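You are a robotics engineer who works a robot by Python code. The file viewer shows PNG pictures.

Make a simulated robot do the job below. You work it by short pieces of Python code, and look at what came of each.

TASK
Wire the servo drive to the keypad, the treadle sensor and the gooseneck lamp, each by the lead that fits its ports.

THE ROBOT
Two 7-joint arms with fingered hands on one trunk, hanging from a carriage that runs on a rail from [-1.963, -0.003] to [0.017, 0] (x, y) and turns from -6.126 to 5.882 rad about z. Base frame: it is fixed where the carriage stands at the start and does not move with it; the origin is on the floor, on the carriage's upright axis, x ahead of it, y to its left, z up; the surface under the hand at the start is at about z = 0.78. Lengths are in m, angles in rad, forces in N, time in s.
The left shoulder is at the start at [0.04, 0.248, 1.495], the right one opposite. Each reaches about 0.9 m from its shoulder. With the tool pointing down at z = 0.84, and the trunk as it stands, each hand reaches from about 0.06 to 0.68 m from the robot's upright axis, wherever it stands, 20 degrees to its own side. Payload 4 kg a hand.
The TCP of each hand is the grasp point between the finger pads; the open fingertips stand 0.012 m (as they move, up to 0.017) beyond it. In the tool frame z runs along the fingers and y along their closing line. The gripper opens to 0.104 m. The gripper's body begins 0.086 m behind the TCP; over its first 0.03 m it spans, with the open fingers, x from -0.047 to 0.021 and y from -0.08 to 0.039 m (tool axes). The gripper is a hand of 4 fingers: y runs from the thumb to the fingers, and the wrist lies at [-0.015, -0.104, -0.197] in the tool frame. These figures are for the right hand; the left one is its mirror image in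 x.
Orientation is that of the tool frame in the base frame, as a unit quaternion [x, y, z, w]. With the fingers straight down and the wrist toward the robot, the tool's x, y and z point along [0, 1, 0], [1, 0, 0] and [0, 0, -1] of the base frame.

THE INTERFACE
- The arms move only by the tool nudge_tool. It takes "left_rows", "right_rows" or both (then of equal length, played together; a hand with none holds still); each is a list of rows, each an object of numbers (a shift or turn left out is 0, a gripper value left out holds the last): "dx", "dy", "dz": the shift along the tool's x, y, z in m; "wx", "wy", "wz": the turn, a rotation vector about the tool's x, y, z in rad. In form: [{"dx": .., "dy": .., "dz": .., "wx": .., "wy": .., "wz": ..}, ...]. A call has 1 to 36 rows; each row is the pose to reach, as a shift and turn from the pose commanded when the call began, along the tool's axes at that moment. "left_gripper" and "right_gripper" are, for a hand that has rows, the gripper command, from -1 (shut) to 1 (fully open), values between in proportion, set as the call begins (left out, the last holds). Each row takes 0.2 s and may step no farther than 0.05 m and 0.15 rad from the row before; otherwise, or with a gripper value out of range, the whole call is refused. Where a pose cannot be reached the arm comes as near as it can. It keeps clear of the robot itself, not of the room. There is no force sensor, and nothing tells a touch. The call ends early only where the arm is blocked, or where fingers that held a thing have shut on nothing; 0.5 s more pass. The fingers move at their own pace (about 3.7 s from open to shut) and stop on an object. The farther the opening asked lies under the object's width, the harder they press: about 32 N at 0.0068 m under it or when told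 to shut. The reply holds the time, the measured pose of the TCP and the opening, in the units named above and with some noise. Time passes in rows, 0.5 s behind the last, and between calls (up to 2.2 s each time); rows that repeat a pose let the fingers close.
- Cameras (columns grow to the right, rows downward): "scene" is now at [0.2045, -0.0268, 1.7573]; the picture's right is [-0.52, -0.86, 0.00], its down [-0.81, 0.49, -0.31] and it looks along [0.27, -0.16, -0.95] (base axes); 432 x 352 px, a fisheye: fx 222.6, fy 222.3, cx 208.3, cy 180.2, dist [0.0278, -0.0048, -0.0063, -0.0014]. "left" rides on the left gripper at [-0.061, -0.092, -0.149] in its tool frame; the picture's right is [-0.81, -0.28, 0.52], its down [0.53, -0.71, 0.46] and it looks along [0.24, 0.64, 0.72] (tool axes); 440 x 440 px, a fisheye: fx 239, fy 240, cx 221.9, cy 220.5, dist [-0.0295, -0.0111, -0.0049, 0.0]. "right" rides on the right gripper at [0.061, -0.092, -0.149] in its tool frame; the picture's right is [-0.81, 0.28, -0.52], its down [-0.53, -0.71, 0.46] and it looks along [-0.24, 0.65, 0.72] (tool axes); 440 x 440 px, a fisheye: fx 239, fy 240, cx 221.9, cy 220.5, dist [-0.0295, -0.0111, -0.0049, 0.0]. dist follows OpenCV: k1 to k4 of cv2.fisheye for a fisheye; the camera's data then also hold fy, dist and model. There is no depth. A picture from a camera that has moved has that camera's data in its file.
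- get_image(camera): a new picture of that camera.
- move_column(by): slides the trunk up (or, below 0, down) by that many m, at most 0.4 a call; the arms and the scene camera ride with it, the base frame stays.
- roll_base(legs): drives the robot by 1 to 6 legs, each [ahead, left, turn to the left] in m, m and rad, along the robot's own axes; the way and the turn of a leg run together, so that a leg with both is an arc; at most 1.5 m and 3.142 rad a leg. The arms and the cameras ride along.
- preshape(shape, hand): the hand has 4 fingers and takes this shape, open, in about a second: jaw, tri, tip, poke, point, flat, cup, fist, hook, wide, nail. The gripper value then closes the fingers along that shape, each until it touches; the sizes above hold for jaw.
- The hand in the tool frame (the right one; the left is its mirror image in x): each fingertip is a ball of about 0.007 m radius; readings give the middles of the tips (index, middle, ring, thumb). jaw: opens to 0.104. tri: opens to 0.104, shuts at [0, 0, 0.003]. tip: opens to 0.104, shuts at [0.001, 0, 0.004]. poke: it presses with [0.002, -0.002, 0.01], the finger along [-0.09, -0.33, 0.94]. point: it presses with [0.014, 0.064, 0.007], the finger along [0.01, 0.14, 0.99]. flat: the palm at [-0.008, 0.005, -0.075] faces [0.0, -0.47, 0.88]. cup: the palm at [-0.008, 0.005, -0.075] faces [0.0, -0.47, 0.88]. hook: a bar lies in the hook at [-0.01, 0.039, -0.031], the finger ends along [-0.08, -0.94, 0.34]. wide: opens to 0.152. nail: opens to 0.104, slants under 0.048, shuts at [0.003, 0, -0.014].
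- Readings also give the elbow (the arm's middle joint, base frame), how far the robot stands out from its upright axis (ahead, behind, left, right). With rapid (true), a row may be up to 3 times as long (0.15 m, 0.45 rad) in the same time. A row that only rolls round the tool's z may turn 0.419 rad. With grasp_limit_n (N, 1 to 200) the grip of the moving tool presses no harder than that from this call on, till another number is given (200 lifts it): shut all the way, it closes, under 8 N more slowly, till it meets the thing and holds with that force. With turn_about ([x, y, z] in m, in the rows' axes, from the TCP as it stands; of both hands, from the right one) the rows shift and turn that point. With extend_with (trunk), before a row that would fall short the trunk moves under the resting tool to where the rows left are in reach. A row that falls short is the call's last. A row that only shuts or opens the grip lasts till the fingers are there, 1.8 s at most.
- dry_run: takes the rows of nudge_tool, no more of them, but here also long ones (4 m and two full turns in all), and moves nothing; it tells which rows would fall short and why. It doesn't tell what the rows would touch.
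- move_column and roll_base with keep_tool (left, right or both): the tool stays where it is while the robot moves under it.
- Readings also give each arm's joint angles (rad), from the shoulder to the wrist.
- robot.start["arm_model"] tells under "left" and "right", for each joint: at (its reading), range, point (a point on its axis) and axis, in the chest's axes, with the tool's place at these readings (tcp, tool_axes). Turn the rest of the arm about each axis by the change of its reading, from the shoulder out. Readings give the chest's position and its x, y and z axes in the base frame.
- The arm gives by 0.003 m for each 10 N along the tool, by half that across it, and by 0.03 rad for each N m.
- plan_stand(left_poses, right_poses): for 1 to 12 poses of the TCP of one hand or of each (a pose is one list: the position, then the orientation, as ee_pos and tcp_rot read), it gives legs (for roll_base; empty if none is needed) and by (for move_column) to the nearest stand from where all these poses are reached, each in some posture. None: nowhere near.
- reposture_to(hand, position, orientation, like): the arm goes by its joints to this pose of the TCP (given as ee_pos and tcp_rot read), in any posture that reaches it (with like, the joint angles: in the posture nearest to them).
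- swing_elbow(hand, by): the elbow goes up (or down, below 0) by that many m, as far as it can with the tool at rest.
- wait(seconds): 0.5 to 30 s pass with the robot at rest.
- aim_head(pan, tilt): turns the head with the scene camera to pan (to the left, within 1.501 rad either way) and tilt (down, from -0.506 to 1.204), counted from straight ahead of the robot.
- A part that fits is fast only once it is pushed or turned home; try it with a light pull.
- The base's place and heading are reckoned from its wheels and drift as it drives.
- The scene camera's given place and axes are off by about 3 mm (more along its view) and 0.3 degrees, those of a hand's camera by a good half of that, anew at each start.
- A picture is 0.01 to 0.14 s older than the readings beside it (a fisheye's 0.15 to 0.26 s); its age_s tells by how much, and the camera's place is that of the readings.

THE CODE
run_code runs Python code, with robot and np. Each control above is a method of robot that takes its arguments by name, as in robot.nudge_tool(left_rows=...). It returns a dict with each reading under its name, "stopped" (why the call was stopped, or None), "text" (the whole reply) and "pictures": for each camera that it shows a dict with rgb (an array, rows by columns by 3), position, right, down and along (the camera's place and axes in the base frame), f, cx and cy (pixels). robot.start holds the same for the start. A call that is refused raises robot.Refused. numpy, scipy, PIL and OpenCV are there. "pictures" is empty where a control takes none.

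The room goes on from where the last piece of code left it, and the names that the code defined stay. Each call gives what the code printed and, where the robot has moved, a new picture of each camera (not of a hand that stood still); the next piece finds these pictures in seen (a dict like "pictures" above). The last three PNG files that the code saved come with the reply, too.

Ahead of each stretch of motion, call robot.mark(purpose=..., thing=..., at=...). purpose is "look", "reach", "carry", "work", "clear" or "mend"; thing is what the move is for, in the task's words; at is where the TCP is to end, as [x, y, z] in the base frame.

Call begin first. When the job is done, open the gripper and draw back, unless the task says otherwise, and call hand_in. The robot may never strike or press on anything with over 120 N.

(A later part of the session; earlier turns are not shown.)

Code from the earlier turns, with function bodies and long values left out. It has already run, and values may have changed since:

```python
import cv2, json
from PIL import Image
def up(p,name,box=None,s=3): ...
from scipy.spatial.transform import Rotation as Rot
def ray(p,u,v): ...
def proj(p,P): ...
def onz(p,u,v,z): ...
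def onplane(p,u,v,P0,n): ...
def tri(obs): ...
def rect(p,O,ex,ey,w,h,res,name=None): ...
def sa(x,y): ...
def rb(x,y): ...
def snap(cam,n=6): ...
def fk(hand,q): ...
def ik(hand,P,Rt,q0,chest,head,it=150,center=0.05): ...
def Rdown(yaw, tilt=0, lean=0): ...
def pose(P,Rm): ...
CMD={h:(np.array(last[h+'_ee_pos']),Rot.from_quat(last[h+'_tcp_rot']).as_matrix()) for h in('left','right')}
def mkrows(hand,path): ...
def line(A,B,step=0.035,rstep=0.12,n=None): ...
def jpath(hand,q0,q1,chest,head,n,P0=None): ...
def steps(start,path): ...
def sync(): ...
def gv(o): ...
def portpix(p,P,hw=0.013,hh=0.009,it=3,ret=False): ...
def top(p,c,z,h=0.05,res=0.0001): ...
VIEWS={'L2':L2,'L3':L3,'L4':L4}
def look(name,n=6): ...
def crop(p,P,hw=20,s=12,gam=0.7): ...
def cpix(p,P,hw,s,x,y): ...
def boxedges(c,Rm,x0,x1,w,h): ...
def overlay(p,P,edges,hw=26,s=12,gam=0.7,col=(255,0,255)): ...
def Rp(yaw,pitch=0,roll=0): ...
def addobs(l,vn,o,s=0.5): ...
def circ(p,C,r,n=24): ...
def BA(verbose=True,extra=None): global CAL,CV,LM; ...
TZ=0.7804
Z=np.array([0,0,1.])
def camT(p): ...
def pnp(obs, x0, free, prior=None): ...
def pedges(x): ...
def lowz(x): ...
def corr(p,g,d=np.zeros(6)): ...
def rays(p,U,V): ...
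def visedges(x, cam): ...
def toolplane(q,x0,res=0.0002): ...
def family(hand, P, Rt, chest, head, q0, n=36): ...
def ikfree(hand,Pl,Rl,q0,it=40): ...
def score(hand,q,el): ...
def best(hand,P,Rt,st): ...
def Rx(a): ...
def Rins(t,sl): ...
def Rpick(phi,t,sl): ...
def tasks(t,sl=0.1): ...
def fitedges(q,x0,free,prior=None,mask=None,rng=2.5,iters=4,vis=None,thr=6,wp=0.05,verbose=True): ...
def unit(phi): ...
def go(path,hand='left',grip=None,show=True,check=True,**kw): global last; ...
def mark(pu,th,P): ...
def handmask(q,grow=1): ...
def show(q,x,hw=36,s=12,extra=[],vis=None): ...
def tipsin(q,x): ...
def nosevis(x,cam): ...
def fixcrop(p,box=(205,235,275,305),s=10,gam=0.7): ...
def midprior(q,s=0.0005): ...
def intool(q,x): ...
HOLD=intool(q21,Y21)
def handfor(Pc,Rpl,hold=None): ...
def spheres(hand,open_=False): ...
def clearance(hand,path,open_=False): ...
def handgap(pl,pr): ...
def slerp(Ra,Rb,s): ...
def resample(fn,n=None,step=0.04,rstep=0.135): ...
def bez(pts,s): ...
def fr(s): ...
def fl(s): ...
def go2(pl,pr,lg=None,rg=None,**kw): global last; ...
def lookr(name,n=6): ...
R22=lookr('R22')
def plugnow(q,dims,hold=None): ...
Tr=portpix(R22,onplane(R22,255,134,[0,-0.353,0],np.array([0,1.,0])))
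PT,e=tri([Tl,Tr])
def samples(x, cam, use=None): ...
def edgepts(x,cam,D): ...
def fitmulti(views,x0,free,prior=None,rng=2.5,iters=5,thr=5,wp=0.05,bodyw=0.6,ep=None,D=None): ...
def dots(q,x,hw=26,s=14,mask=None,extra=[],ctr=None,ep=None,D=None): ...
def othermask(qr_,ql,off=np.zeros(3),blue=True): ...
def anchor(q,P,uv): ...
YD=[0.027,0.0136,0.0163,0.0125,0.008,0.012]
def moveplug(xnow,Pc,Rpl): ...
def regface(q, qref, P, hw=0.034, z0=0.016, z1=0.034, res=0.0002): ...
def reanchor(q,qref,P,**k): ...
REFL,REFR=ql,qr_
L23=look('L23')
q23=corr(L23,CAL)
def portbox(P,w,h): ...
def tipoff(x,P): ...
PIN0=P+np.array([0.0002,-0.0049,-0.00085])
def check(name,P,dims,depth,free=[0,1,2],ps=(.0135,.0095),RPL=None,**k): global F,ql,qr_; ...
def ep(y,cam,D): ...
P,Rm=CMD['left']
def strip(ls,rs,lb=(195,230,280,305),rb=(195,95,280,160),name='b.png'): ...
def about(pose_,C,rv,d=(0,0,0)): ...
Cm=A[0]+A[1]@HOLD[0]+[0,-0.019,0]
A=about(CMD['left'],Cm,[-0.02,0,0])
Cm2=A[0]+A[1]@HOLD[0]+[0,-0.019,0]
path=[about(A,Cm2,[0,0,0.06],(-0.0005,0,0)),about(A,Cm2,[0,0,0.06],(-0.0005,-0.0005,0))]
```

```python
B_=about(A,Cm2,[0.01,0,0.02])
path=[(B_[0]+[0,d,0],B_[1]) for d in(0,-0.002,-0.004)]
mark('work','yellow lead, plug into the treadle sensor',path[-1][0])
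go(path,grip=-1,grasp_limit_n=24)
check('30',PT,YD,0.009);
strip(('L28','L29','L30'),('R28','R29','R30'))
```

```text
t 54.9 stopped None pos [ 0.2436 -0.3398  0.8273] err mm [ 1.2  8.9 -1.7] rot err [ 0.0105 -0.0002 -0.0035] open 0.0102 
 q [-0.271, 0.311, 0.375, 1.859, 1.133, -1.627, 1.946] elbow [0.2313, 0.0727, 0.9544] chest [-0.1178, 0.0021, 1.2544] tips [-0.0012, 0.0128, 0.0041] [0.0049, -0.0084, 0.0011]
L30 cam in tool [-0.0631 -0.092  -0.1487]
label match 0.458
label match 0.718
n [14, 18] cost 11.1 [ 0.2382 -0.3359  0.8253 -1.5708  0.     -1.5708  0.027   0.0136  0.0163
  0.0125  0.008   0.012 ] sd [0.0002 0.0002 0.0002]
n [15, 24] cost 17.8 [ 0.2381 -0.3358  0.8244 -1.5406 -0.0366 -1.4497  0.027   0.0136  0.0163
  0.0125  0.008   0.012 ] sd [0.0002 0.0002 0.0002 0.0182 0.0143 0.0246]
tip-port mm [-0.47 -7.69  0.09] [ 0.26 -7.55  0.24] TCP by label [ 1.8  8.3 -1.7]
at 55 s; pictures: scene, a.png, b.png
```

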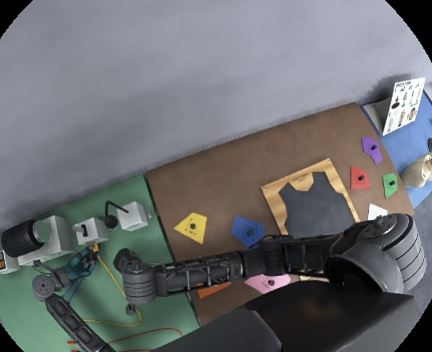

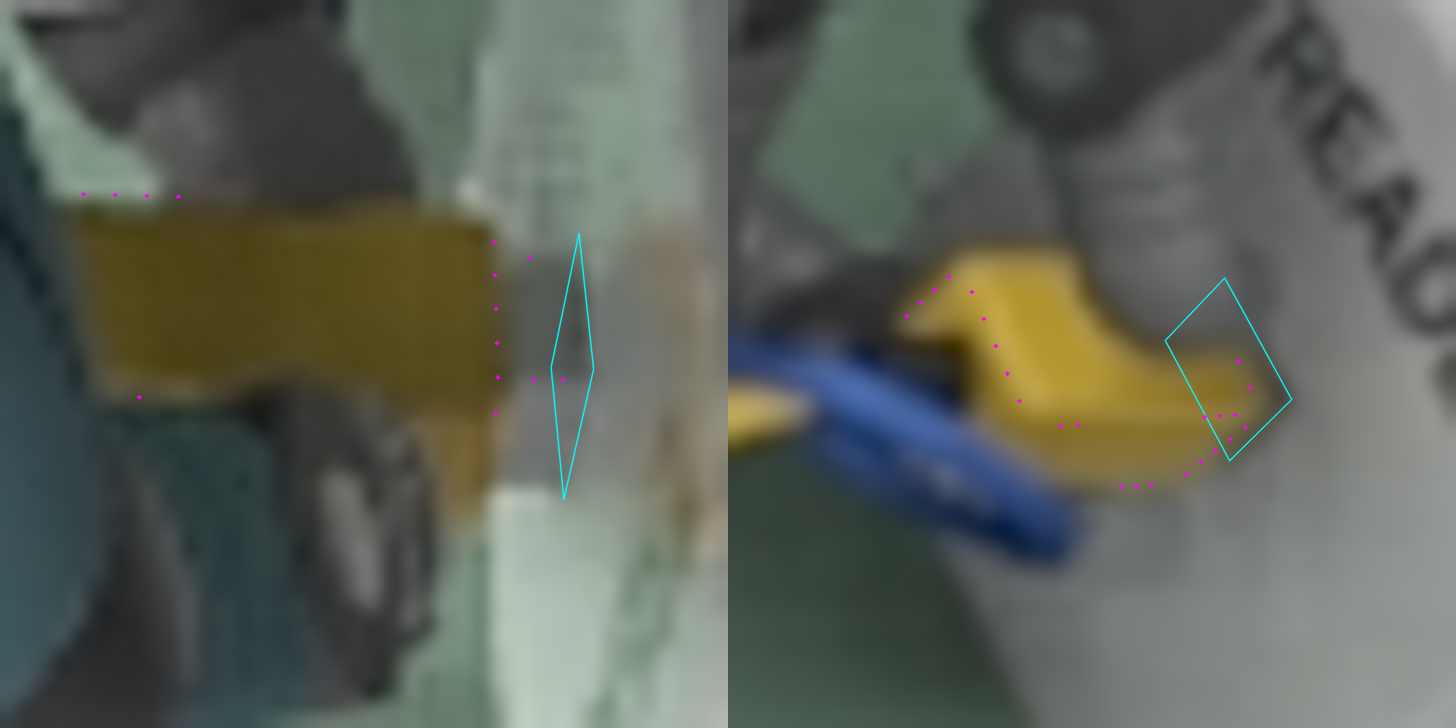

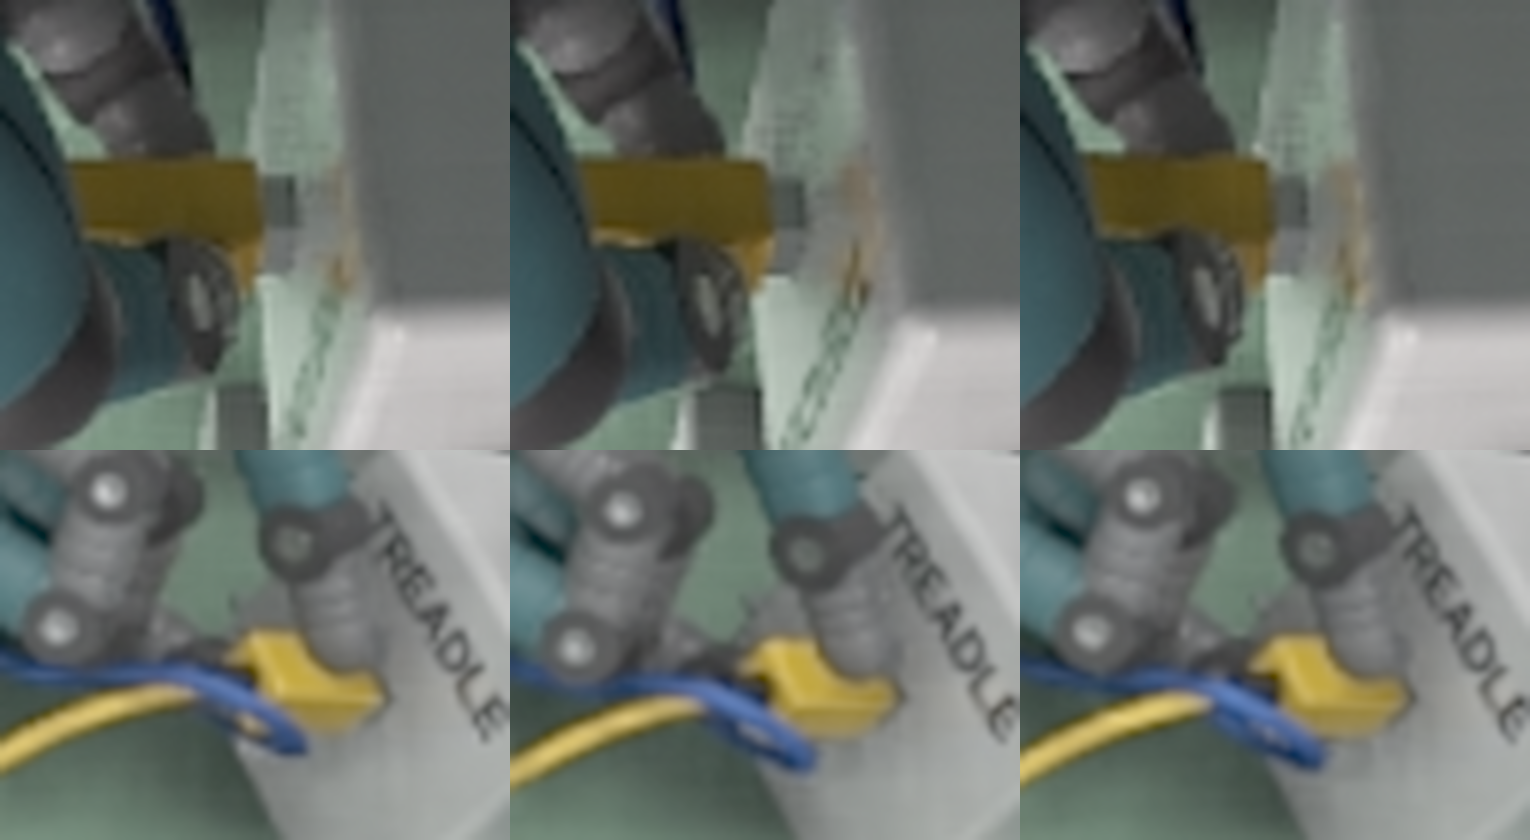

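```python
Pc=CMD['left']
N_=about(Pc,Cm2,[-0.04,0,-0.01],(0.001,0.0105,-0.0012))
mark('work','yellow lead, try the treadle plug with a light pull',N_[0])
go(line(Pc,N_,n=2),grip=-1,grasp_limit_n=16)
check('31',PT,YD,0.007);
strip(('L29','L30','L31'),('R29','R30','R31'))
print('baseline',(reanchor(q23,REFL,PT)['position']-q23['position']+q23['T']-L23['cmd'][0])*1000)
```

```text
t 55.9 stopped None pos [ 0.2433 -0.3375  0.8277] err mm [-0.2  0.9  0.5] rot err [ 0.0036 -0.0012 -0.0017] open 0.0094 
 q [-0.298, 0.298, 0.393, 1.866, 1.154, -1.599, 1.887] elbow [0.2262, 0.0797, 0.9511] chest [-0.1193, 0.0, 1.2554] tips [-0.0014, 0.0114, 0.0037] [0.0022, -0.0093, 0.0019]
L31 cam in tool [-0.0615 -0.091  -0.1488]
label match 0.563
label match 0.775
n [11, 23] cost 10.9 [ 0.2379 -0.336   0.8252 -1.5708  0.     -1.5708  0.027   0.0136  0.0163
  0.0125  0.008   0.012 ] sd [0.0002 0.0002 0.0002]
n [11, 22] cost 6.6 [ 0.2379 -0.3361  0.8249 -1.5255 -0.0414 -1.5447  0.027   0.0136  0.0163
  0.0125  0.008   0.012 ] sd [0.0002 0.0002 0.0002 0.0176 0.0138 0.0213]
tip-port mm [-0.72 -7.73  0.06] [ 0.49 -7.85  0.85] TCP by label [ 0.2  0.1 -0.3]
label match 0.875
baseline [0.2382 0.556  0.2397]
at 56 s; pictures: scene, right, left, a.png, b.png
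```

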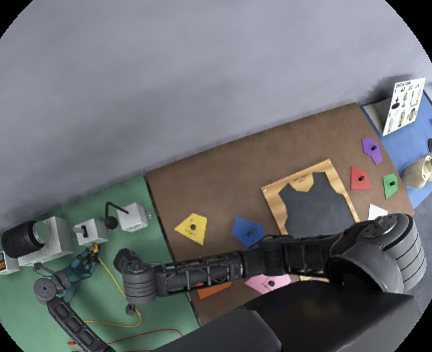

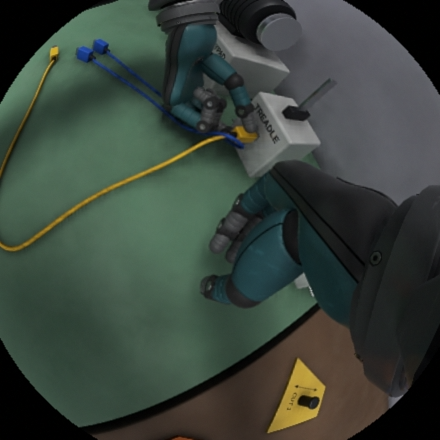

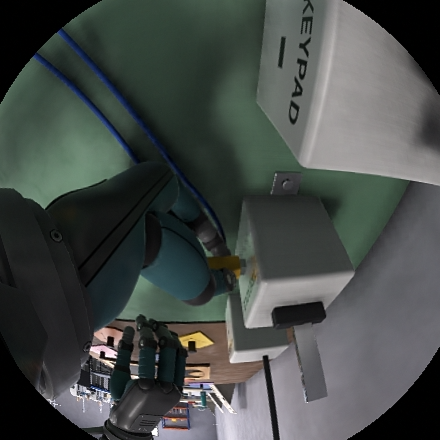

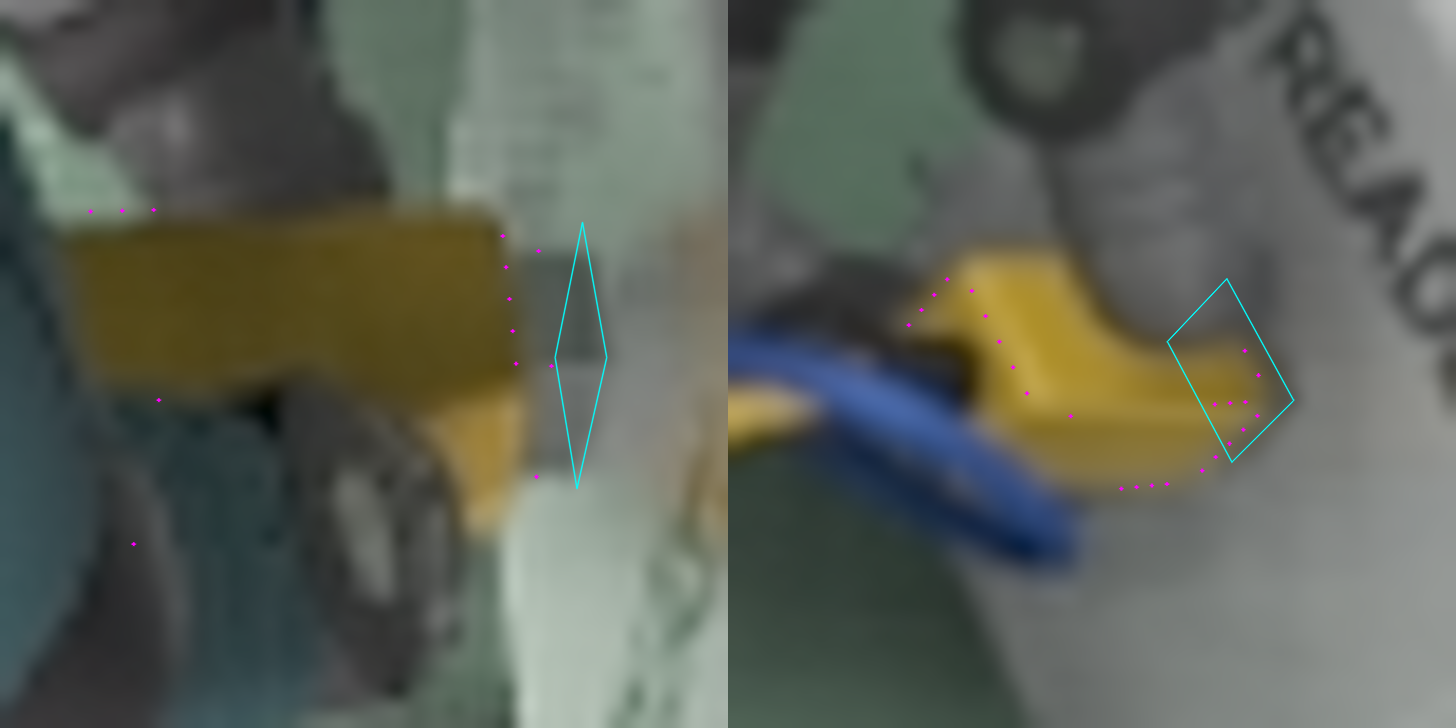

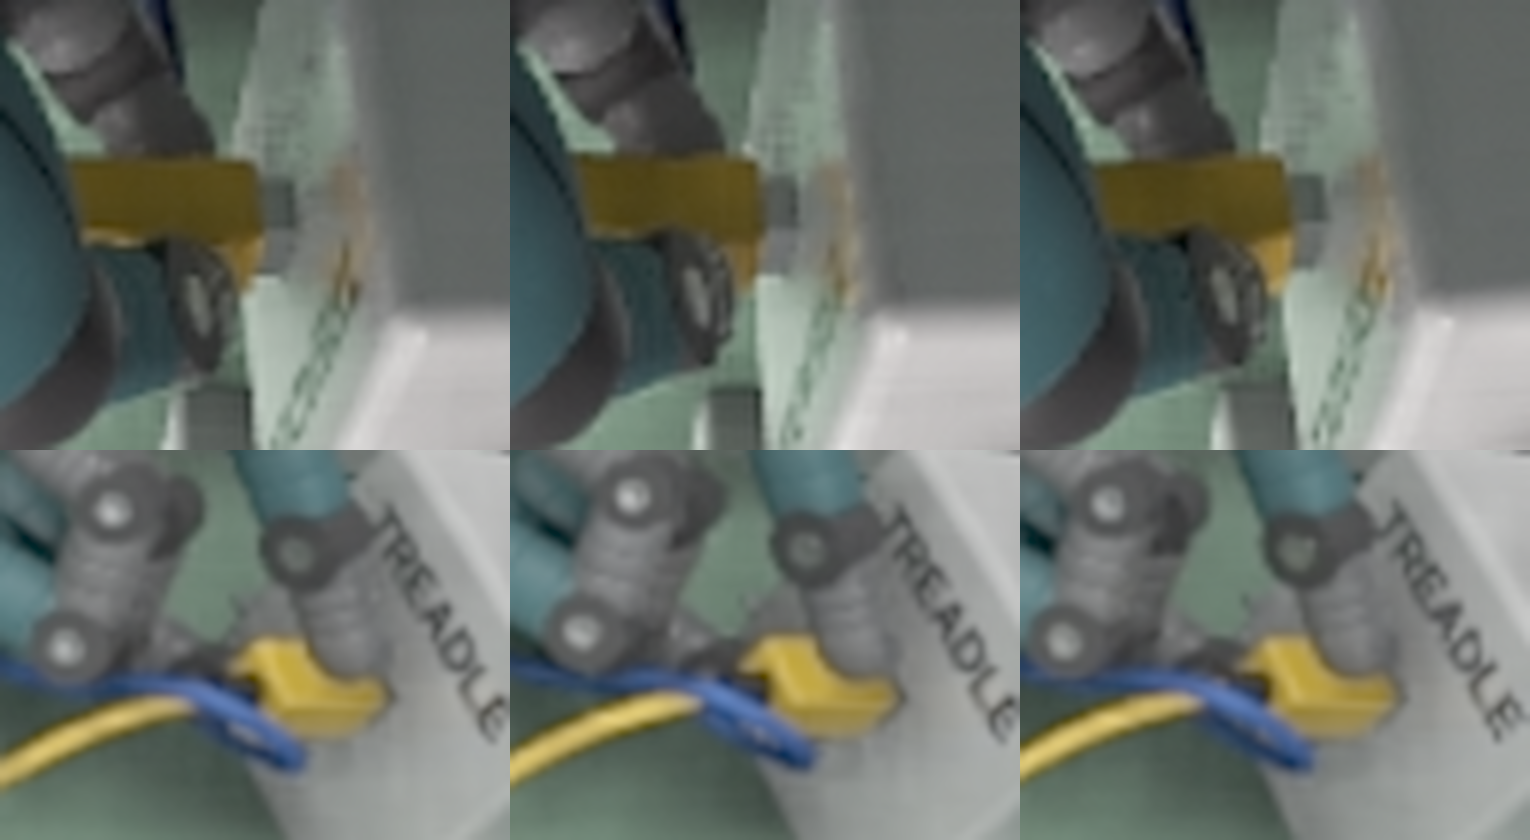

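```python
Pc=CMD['left']
path=[(Pc[0]+[0,d,0],Pc[1]) for d in(0.002,0.004)]
mark('work','yellow lead, try the treadle plug with a light pull',path[-1][0])
go(path)
check('32',PT,YD,0.006);
strip(('L30','L31','L32'),('R30','R31','R32'))
```

```text
t 56.6 stopped None pos [ 0.2437 -0.3362  0.8273] err mm [ 0.2 -1.8  0.1] rot err [-0.0002 -0.0024 -0.002 ] open 0.0074 
 q [-0.307, 0.297, 0.398, 1.873, 1.155, -1.597, 1.883] elbow [0.2273, 0.0863, 0.952] chest [-0.1194, -0.0011, 1.2551] tips [0.0007, 0.012, 0.004] [0.0011, -0.0114, 0.002]
L32 cam in tool [-0.0614 -0.0904 -0.1493]
label match 0.547
label match 0.749
n [9, 25] cost 13.6 [ 0.2375 -0.3361  0.8256 -1.5708  0.     -1.5708  0.027   0.0136  0.0163
  0.0125  0.008   0.012 ] sd [0.0002 0.0002 0.0002]
n [9, 24] cost 12.8 [ 0.2377 -0.3362  0.8256 -1.5586 -0.0112 -1.5412  0.027   0.0136  0.0163
  0.0125  0.008   0.012 ] sd [0.0002 0.0002 0.0002 0.0199 0.0147 0.0259]
tip-port mm [-1.1  -7.87  0.42] [-0.61 -7.92  0.7 ] TCP by label [-0.1 -2.6  0.4]
at 57 s; pictures: scene, a.png, b.png
```

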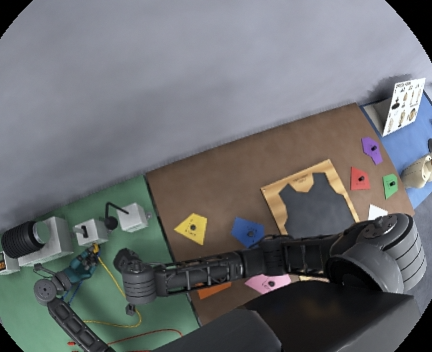

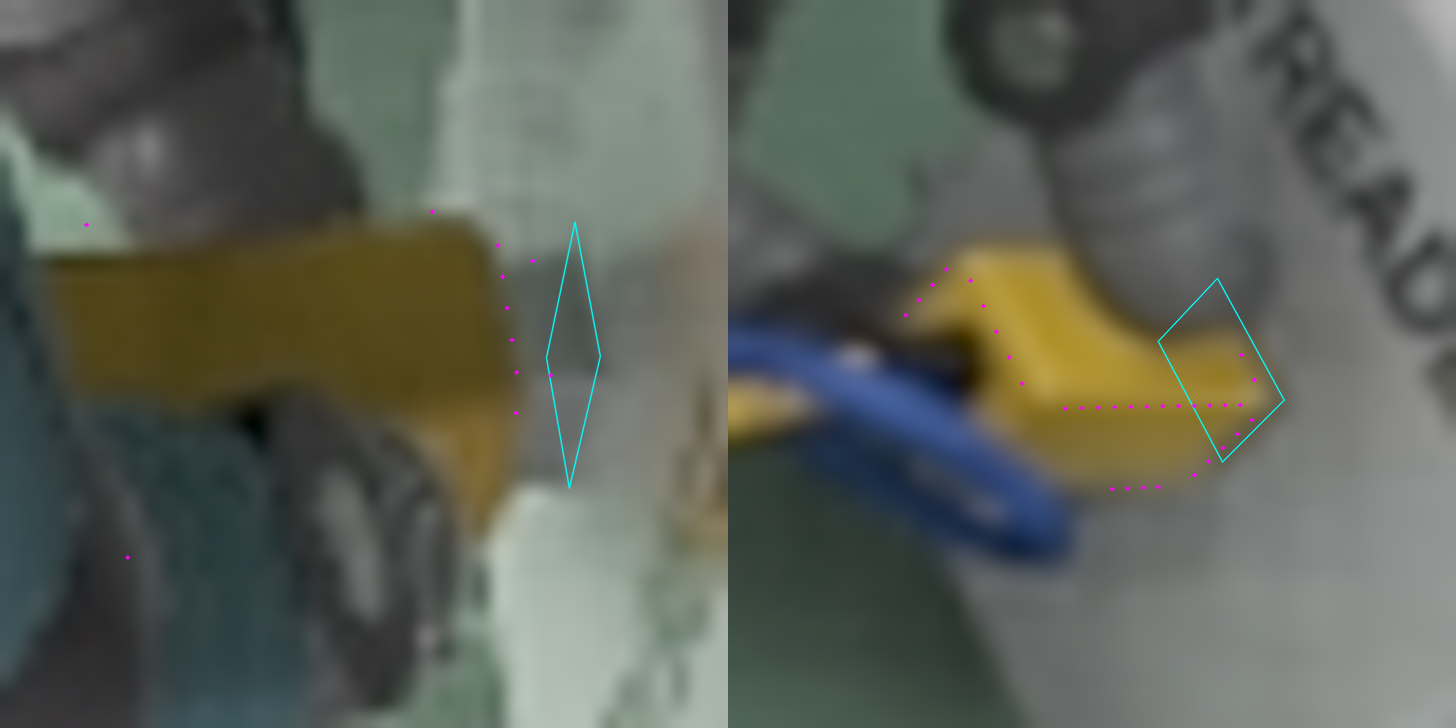

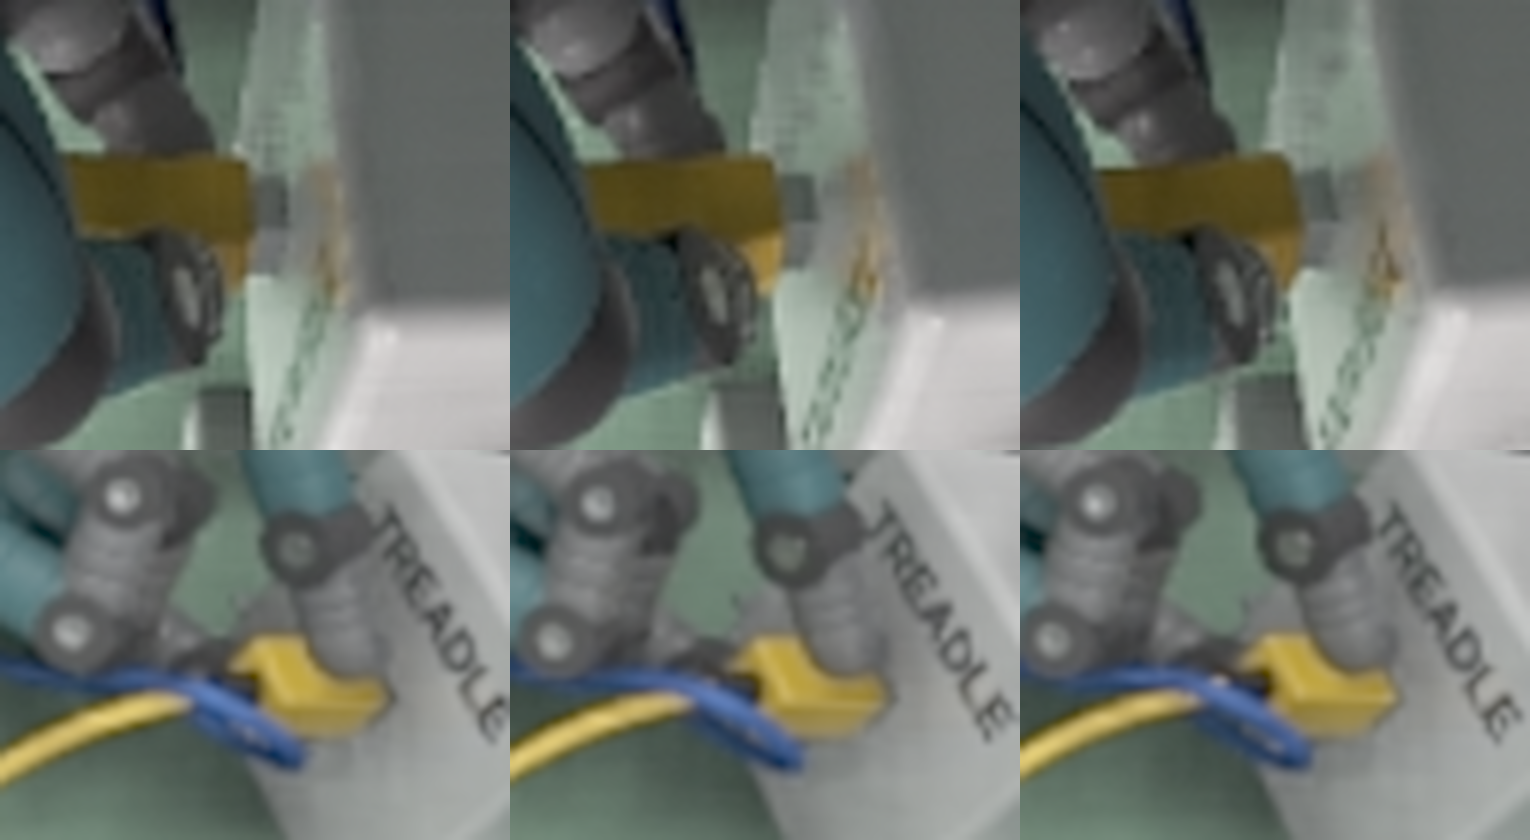

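```python
path=[(Pc[0]+[0,0.0065,0],Pc[1])]
mark('work','yellow lead, try the treadle plug with a light pull',path[-1][0])
go(path)
check('33',PT,YD,0.007);
strip(('L31','L32','L33'),('R31','R32','R33'))
```

```text
t 57.3 stopped None pos [ 0.243  -0.3354  0.828 ] err mm [-0.5 -3.5  0.8] rot err [-0.0022 -0.0032 -0.0002] open 0.0073 
 q [-0.314, 0.295, 0.4, 1.876, 1.157, -1.595, 1.88] elbow [0.2259, 0.0849, 0.9564] chest [-0.1195, -0.0012, 1.2556] tips [-0.0006, 0.0125, 0.0037] [0.0011, -0.0114, 0.002]
L33 cam in tool [-0.0606 -0.0909 -0.1497]
label match 0.579
label match 0.782
n [15, 22] cost 11.7 [ 0.2376 -0.3356  0.8256 -1.5708  0.     -1.5708  0.027   0.0136  0.0163
  0.0125  0.008   0.012 ] sd [0.0002 0.0002 0.0002]
n [16, 24] cost 12.2 [ 0.2379 -0.3357  0.8255 -1.568  -0.0127 -1.5476  0.027   0.0136  0.0163
  0.0125  0.008   0.012 ] sd [0.0002 0.0002 0.0002 0.0172 0.014  0.0228]
tip-port mm [-0.99 -7.41  0.44] [-0.69 -7.45  0.64] TCP by label [-0.2 -4.   0.7]
at 57 s; pictures: scene, a.png, b.png
```

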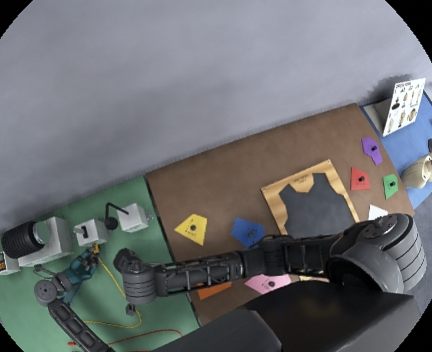

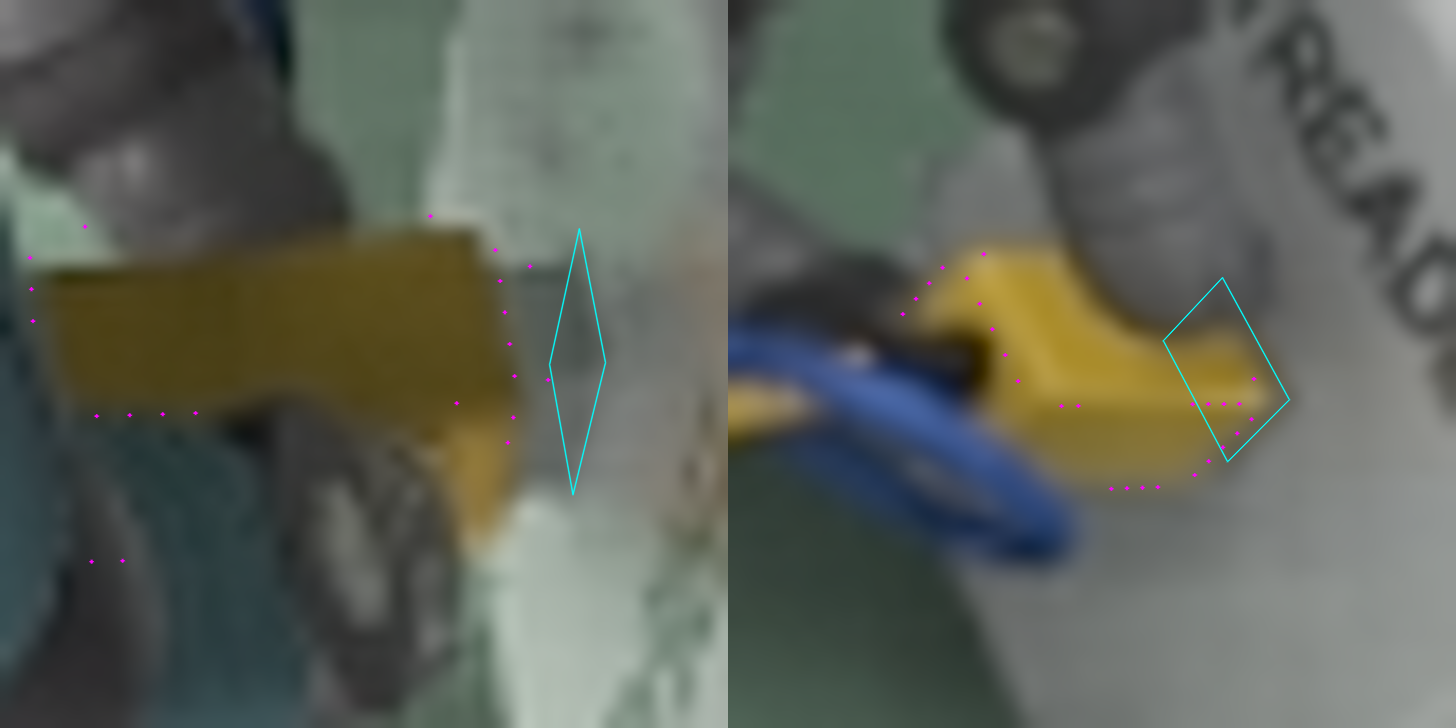

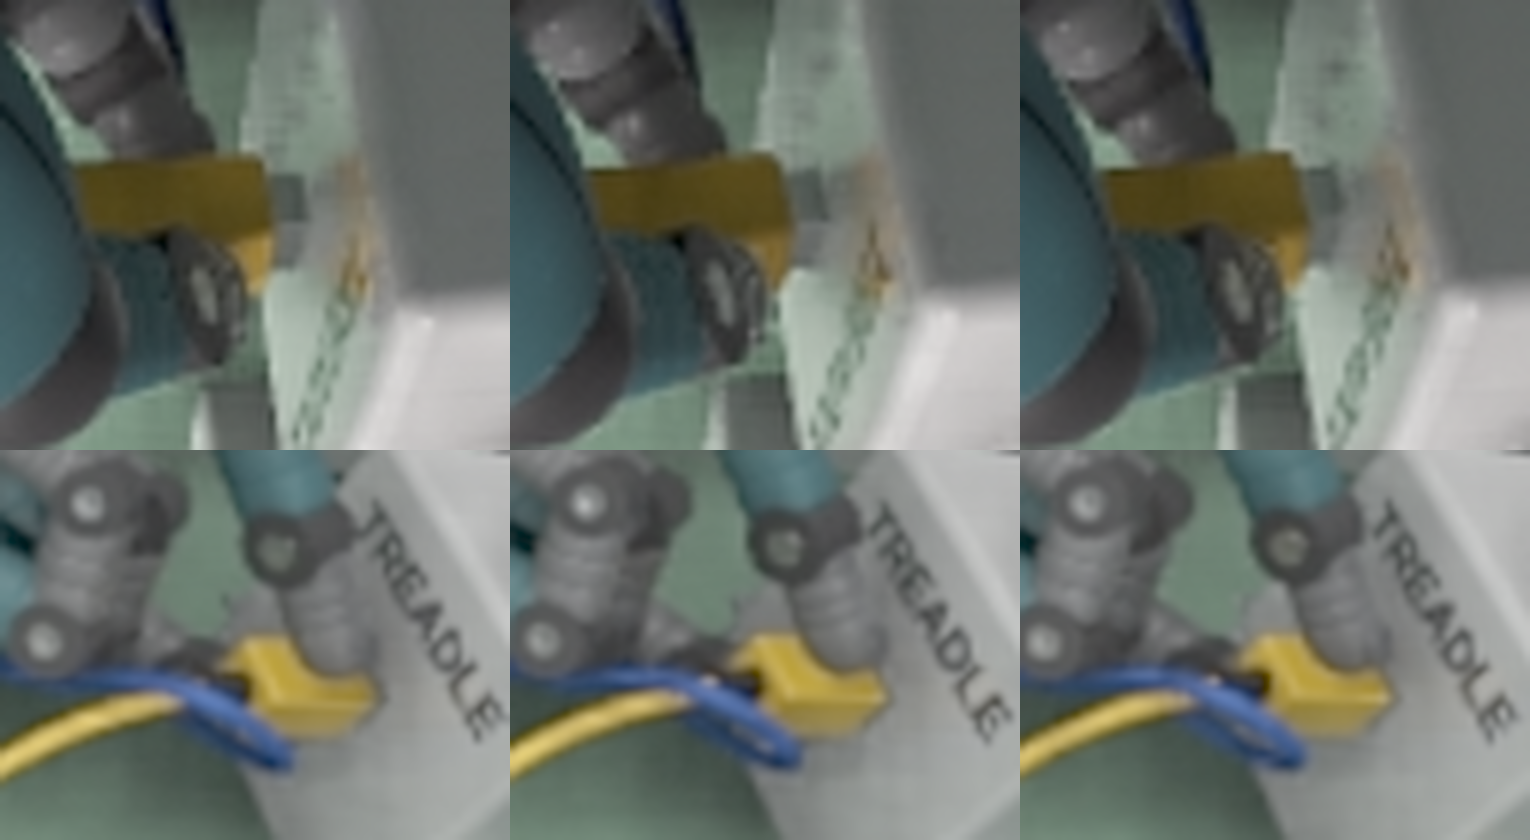

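```python
mark('work','yellow lead, try the treadle plug with a light pull',Pc[0])
go([(Pc[0],Pc[1])])
R34=lookr('R34'); L34=look('L34')
def regimg(p,pref,box):
    a=np.asarray(pref['rgb'],np.float32).mean(2); b=np.asarray(p['rgb'],np.float32).mean(2)
    W=np.array([[1,0,box[0]],[0,1,box[1]]],np.float32)
    _,W=cv2.findTransformECC(a[box[1]:box[3],box[0]:box[2]].copy(),b,W,cv2.MOTION_TRANSLATION,(3,100,1e-6),None,1)
    return W[:,2]-box[:2]
ims=[]
for n in range(25,35):
    r=VIEWS['R%d'%n]; d=regimg(r,R22,(268,122,322,165)); q=anchor(dict(R22,rgb=r['rgb']),PT,np.array(Tr[1:])+d)
    im=rect(q,PT+[0.016,0.045,0.0068],[0,-1,0],[-1,0,0],0.05,0.034,0.0001)
    yl=(im[...,0].astype(float)-im[...,2])[200:225].mean(0); h_=yl>yl.max()*0.5
    print(n,d.round(2),'front gap mm',(450-np.where(h_)[0].max())/10)
    im=im.copy()
    for k in range(0,451,50): cv2.line(im,(k,0),(k,20 if k<450 else 340),(255,0,255))
    ims.append(im[::2,::2].repeat(1,0))
Image.fromarray(np.vstack([np.hstack(ims[:5]),np.hstack(ims[5:])])).save('a.png')
```

```text
t 57.9 stopped None pos [ 0.2429 -0.3367  0.8274] err mm [-0.6  1.7  0.2] rot err [-0.0014  0.0014 -0.0016] open 0.0073 
 q [-0.304, 0.298, 0.394, 1.868, 1.155, -1.597, 1.883] elbow [0.2286, 0.0815, 0.9545] chest [-0.118, 0.0001, 1.255] tips [-0.0006, 0.0125, 0.0037] [0.002, -0.0108, 0.0024]
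L34 cam in tool [-0.0611 -0.0911 -0.1485]
25 [1.06 0.28] front gap mm 12.0
26 [0.98 0.13] front gap mm 8.6
27 [1.8  0.35] front gap mm 7.9
28 [1.21 0.27] front gap mm 6.9
29 [1.7  0.25] front gap mm 8.7
30 [1.81 0.28] front gap mm 15.3
31 [0.14 0.15] front gap mm 8.0
32 [-0.38  0.2 ] front gap mm 5.4
33 [-1.07  0.28] front gap mm 5.4
34 [0.2  0.56] front gap mm 6.1
at 58 s; pictures: scene, a.png
```

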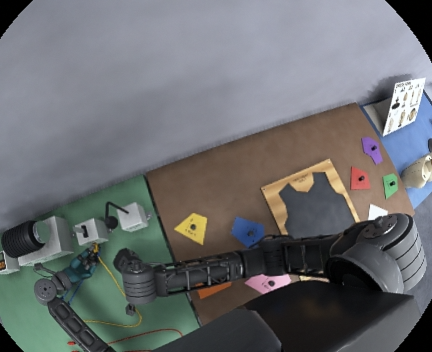

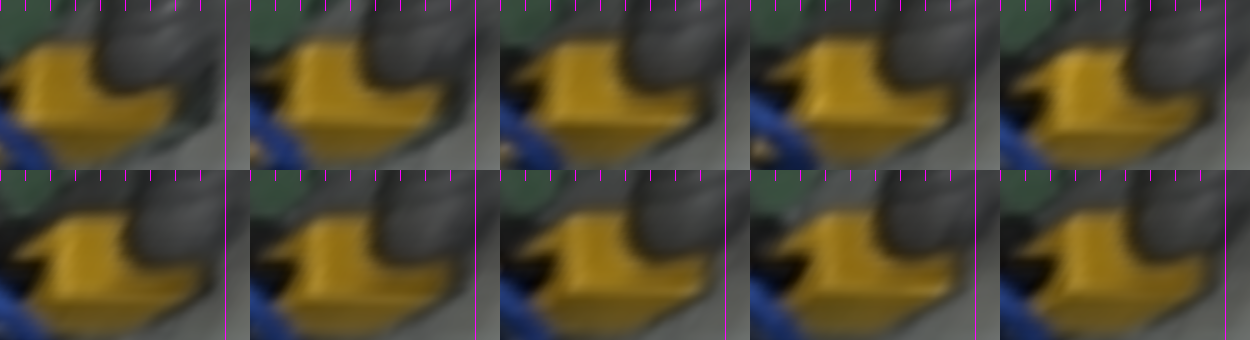

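```python
Pc,Rc=CMD['left']; zt=Rc[:,2]
path=[(Pc,Rc)]*2+[(Pc-zt*d+Z*h_,Rc) for d,h_ in((0.008,0),(0.02,0),(0.035,0.004),(0.05,0.025),(0.06,0.055))]
mark('clear','yellow lead, treadle plug',path[-1][0])
go(path,grip=gv(0.024))
```

```text
t 60.5 stopped None pos [ 0.2899 -0.3013  0.891 ] err mm [-1.7  2.4 -0.8] rot err [ 0.0036 -0.0012 -0.0017] open 0.0251 
 q [-0.367, 0.401, 0.56, 1.967, 1.319, -1.719, 1.943] elbow [0.2602, 0.1049, 0.9732] chest [-0.1185, 0.0002, 1.2547] tips [0.0005, 0.0185, 0.0038] [0.0, -0.0197, 0.0039]
at 61 s; pictures: scene, left
```

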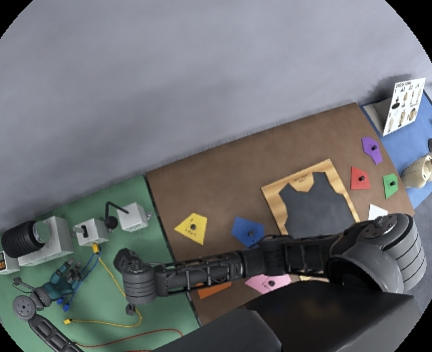

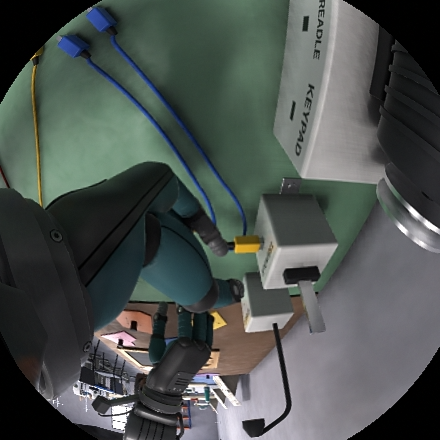

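```python
R35=lookr('R35'); L35=look('L35'); q35=corr(L35,CAL); S7=snap('scene',6)
Image.fromarray(fixcrop(R35,(20,10,330,200),5)).save('a.png')
Image.fromarray(np.hstack([crop(q35,PT+[0,0.02,-0.005],45,8),crop(R35,PT+[0,0.02,-0.005],45,8)])).save('b.png')
up(L35,'c.png',None,2.2)
```

```text
L35 cam in tool [-0.0624 -0.0916 -0.1486]
at 61 s; pictures: a.png, b.png, c.png
```

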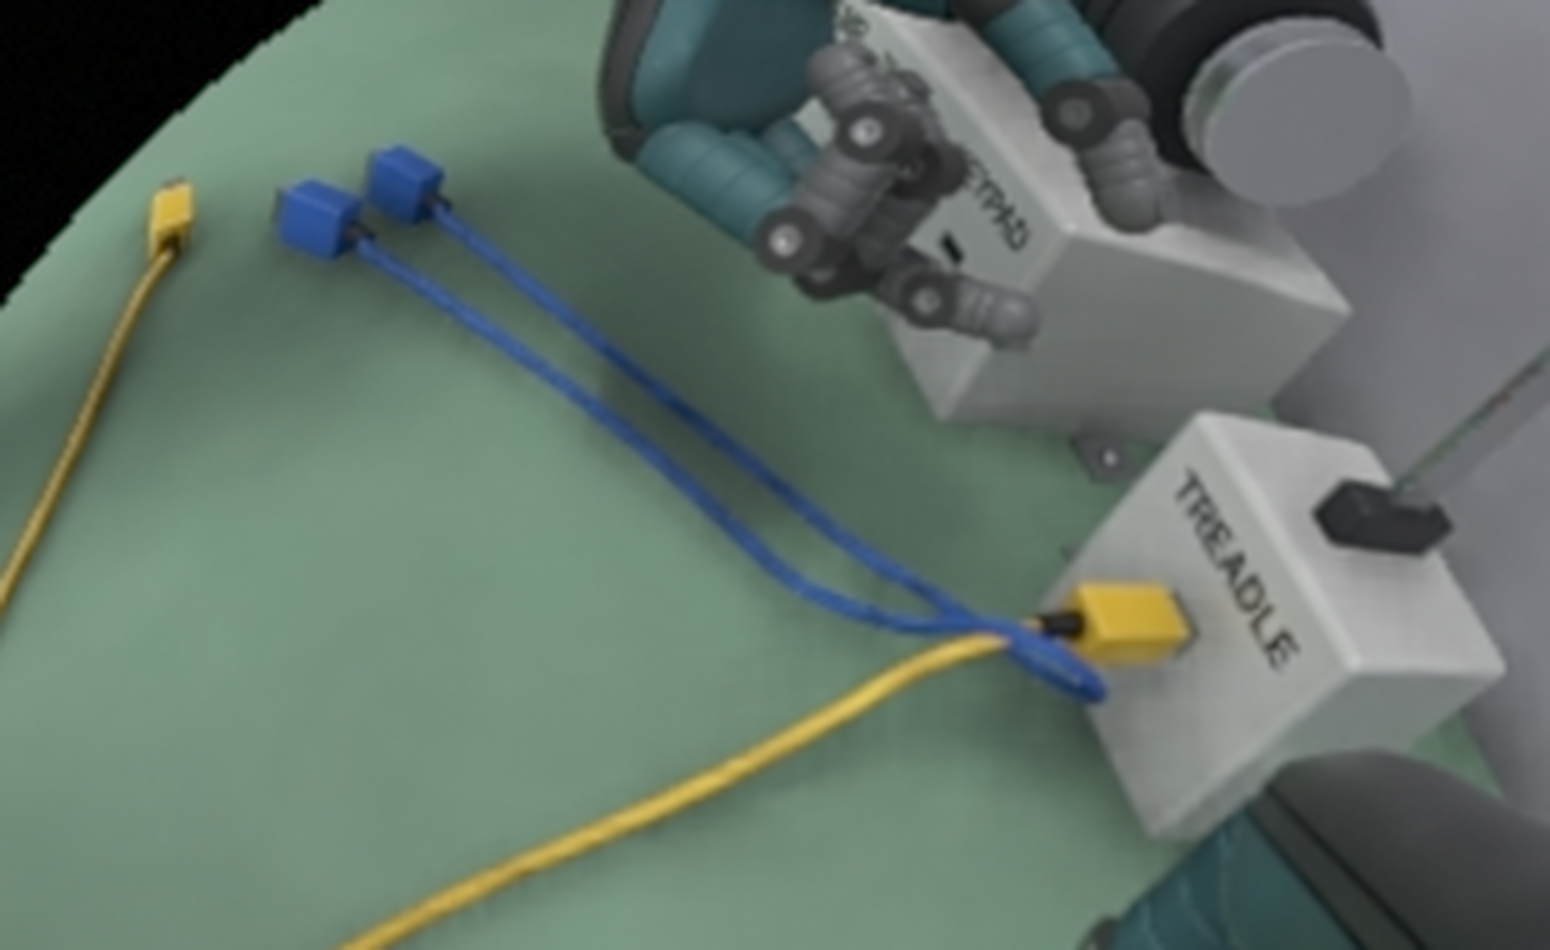

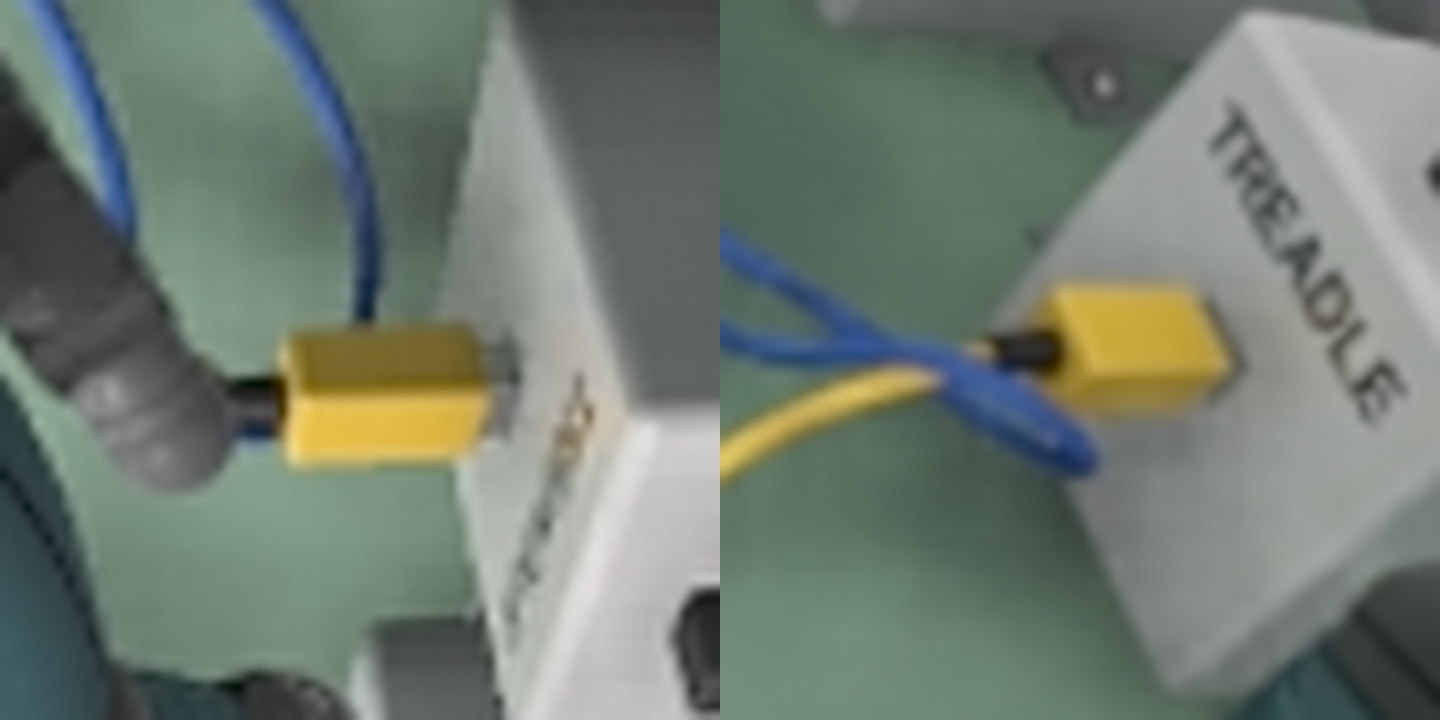

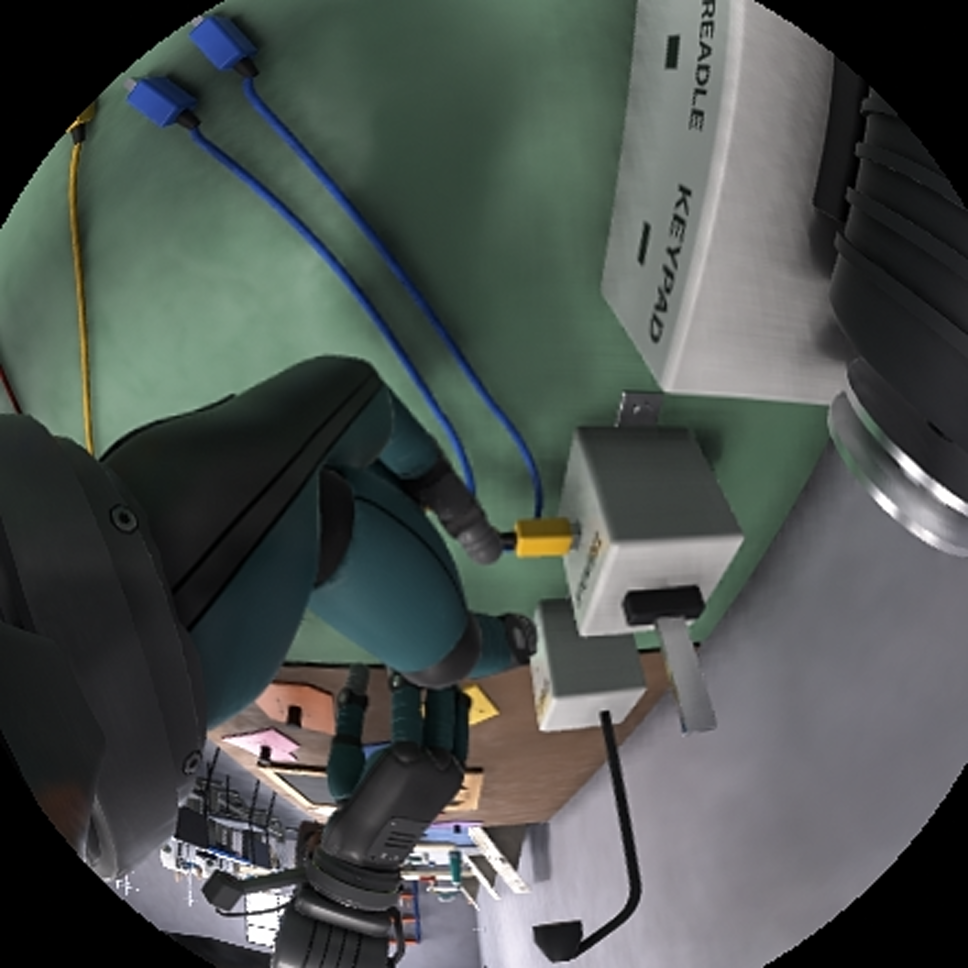

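```python
ql=reanchor(q35,REFL,PT); qr_=reanchor(R35,REFR,PT)
def clipep(P):
    def ep(y,cam,D):
        Pp,e,ok=edgepts(y,cam,D); return Pp,e,ok&(Pp[:,1]>P[1]+0.0015)
    return ep
x=np.r_[PT+[0,0.018,0],-np.pi/2,0,-np.pi/2,YD]
FT=fitmulti([(ql,None),(qr_,None)],x,list(range(9)),wp=0.3,ep=clipep(PT),bodyw=1)
print('centre',(FT[:3]-PT)*1000,'gap',(FT[1]-FT[6]/2-PT[1])*1000)
Image.fromarray(np.hstack([dots(ql,FT,ctr=PT+[0,.015,0],ep=clipep(PT)),dots(qr_,FT,ctr=PT+[0,.015,0],ep=clipep(PT))])).save('a.png')
BD=[0.028,0.0105,0.019,0.009,0.0045,0.014]
Bs=[]
for uv in((101,20),(73,46)):
    P=onz(q35,*uv,TZ+0.0095)
    x=fitmulti([(q35,None)],np.r_[P,0.5,0,0,BD],[0,1,3],rng=4,iters=8,bodyw=1)
    x=fitmulti([(q35,None)],x,[0,1,2,3,6,7,8],prior=lambda x:[(lowz(x)-TZ)/1e-4],wp=0.3,bodyw=1); Bs.append(x)
Image.fromarray(np.hstack([dots(q35,x) for x in Bs])).save('b.png')
for t in(0.75,0.9):
  for x in Bs:
    print(t,[round(best('left',x[:3],Rpick(x[3],t,0.1),st)[0],2) for st in((-0.119,-1.405,1.255),(-0.119,-1.405,1.32),(-0.2,-1.405,1.255),(-0.2,-1.405,1.32))],robot.plan_stand(left_poses=[pose(x[:3],Rpick(x[3],t,0.1))])['text'])
```

```text
label match 0.771
label match 0.974
n [69, 59] cost 62.2 [ 0.238  -0.3354  0.8253 -1.5264 -0.0456 -1.5155  0.0277  0.0131  0.0161
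  0.0125  0.008   0.012 ] sd [0.0001 0.0001 0.0001 0.0071 0.0073 0.0086 0.0002 0.0002 0.0001]
centre [-0.5937 18.8434  0.0983] gap 5.0118091935320574
n [54] cost 37.6 [ 0.4774 -0.1967  0.7899  0.5521  0.      0.      0.028   0.0105  0.019
  0.009   0.0045  0.014 ] sd [0.0001 0.0001 0.0051]
n [60] cost 24.9 [ 0.4784 -0.1976  0.7924  0.5877  0.      0.      0.0316  0.0108  0.024
  0.009   0.0045  0.014 ] sd [0.0001 0.0002 0.0002 0.005  0.0003 0.0001 0.0004]
n [62] cost 41.5 [ 0.4582 -0.1678  0.7899  0.7169  0.      0.      0.028   0.0105  0.019
  0.009   0.0045  0.014 ] sd [0.0001 0.0001 0.005 ]
n [82] cost 30.2 [ 0.4577 -0.1701  0.7919  0.7525  0.      0.      0.0264  0.0109  0.023
  0.009   0.0045  0.014 ] sd [0.0001 0.0002 0.0002 0.0044 0.0002 0.0001 0.0003]
0.75 [np.float64(0.06), np.float64(-0.06), np.float64(0.06), np.float64(0.08)] legs: []
by: -0.1
0.75 [np.float64(0.03), np.float64(-0.06), np.float64(0.01), np.float64(0.04)] legs: []
by: -0.1
0.9 [np.float64(-0.04), np.float64(0.07), np.float64(-0.07), -9] legs: []
by: -0.1
0.9 [np.float64(-0.06), np.float64(0.11), np.float64(-0.02), np.float64(0.24)] legs: []
by: -0.1
at 61 s; pictures: scene, a.png, b.png
```

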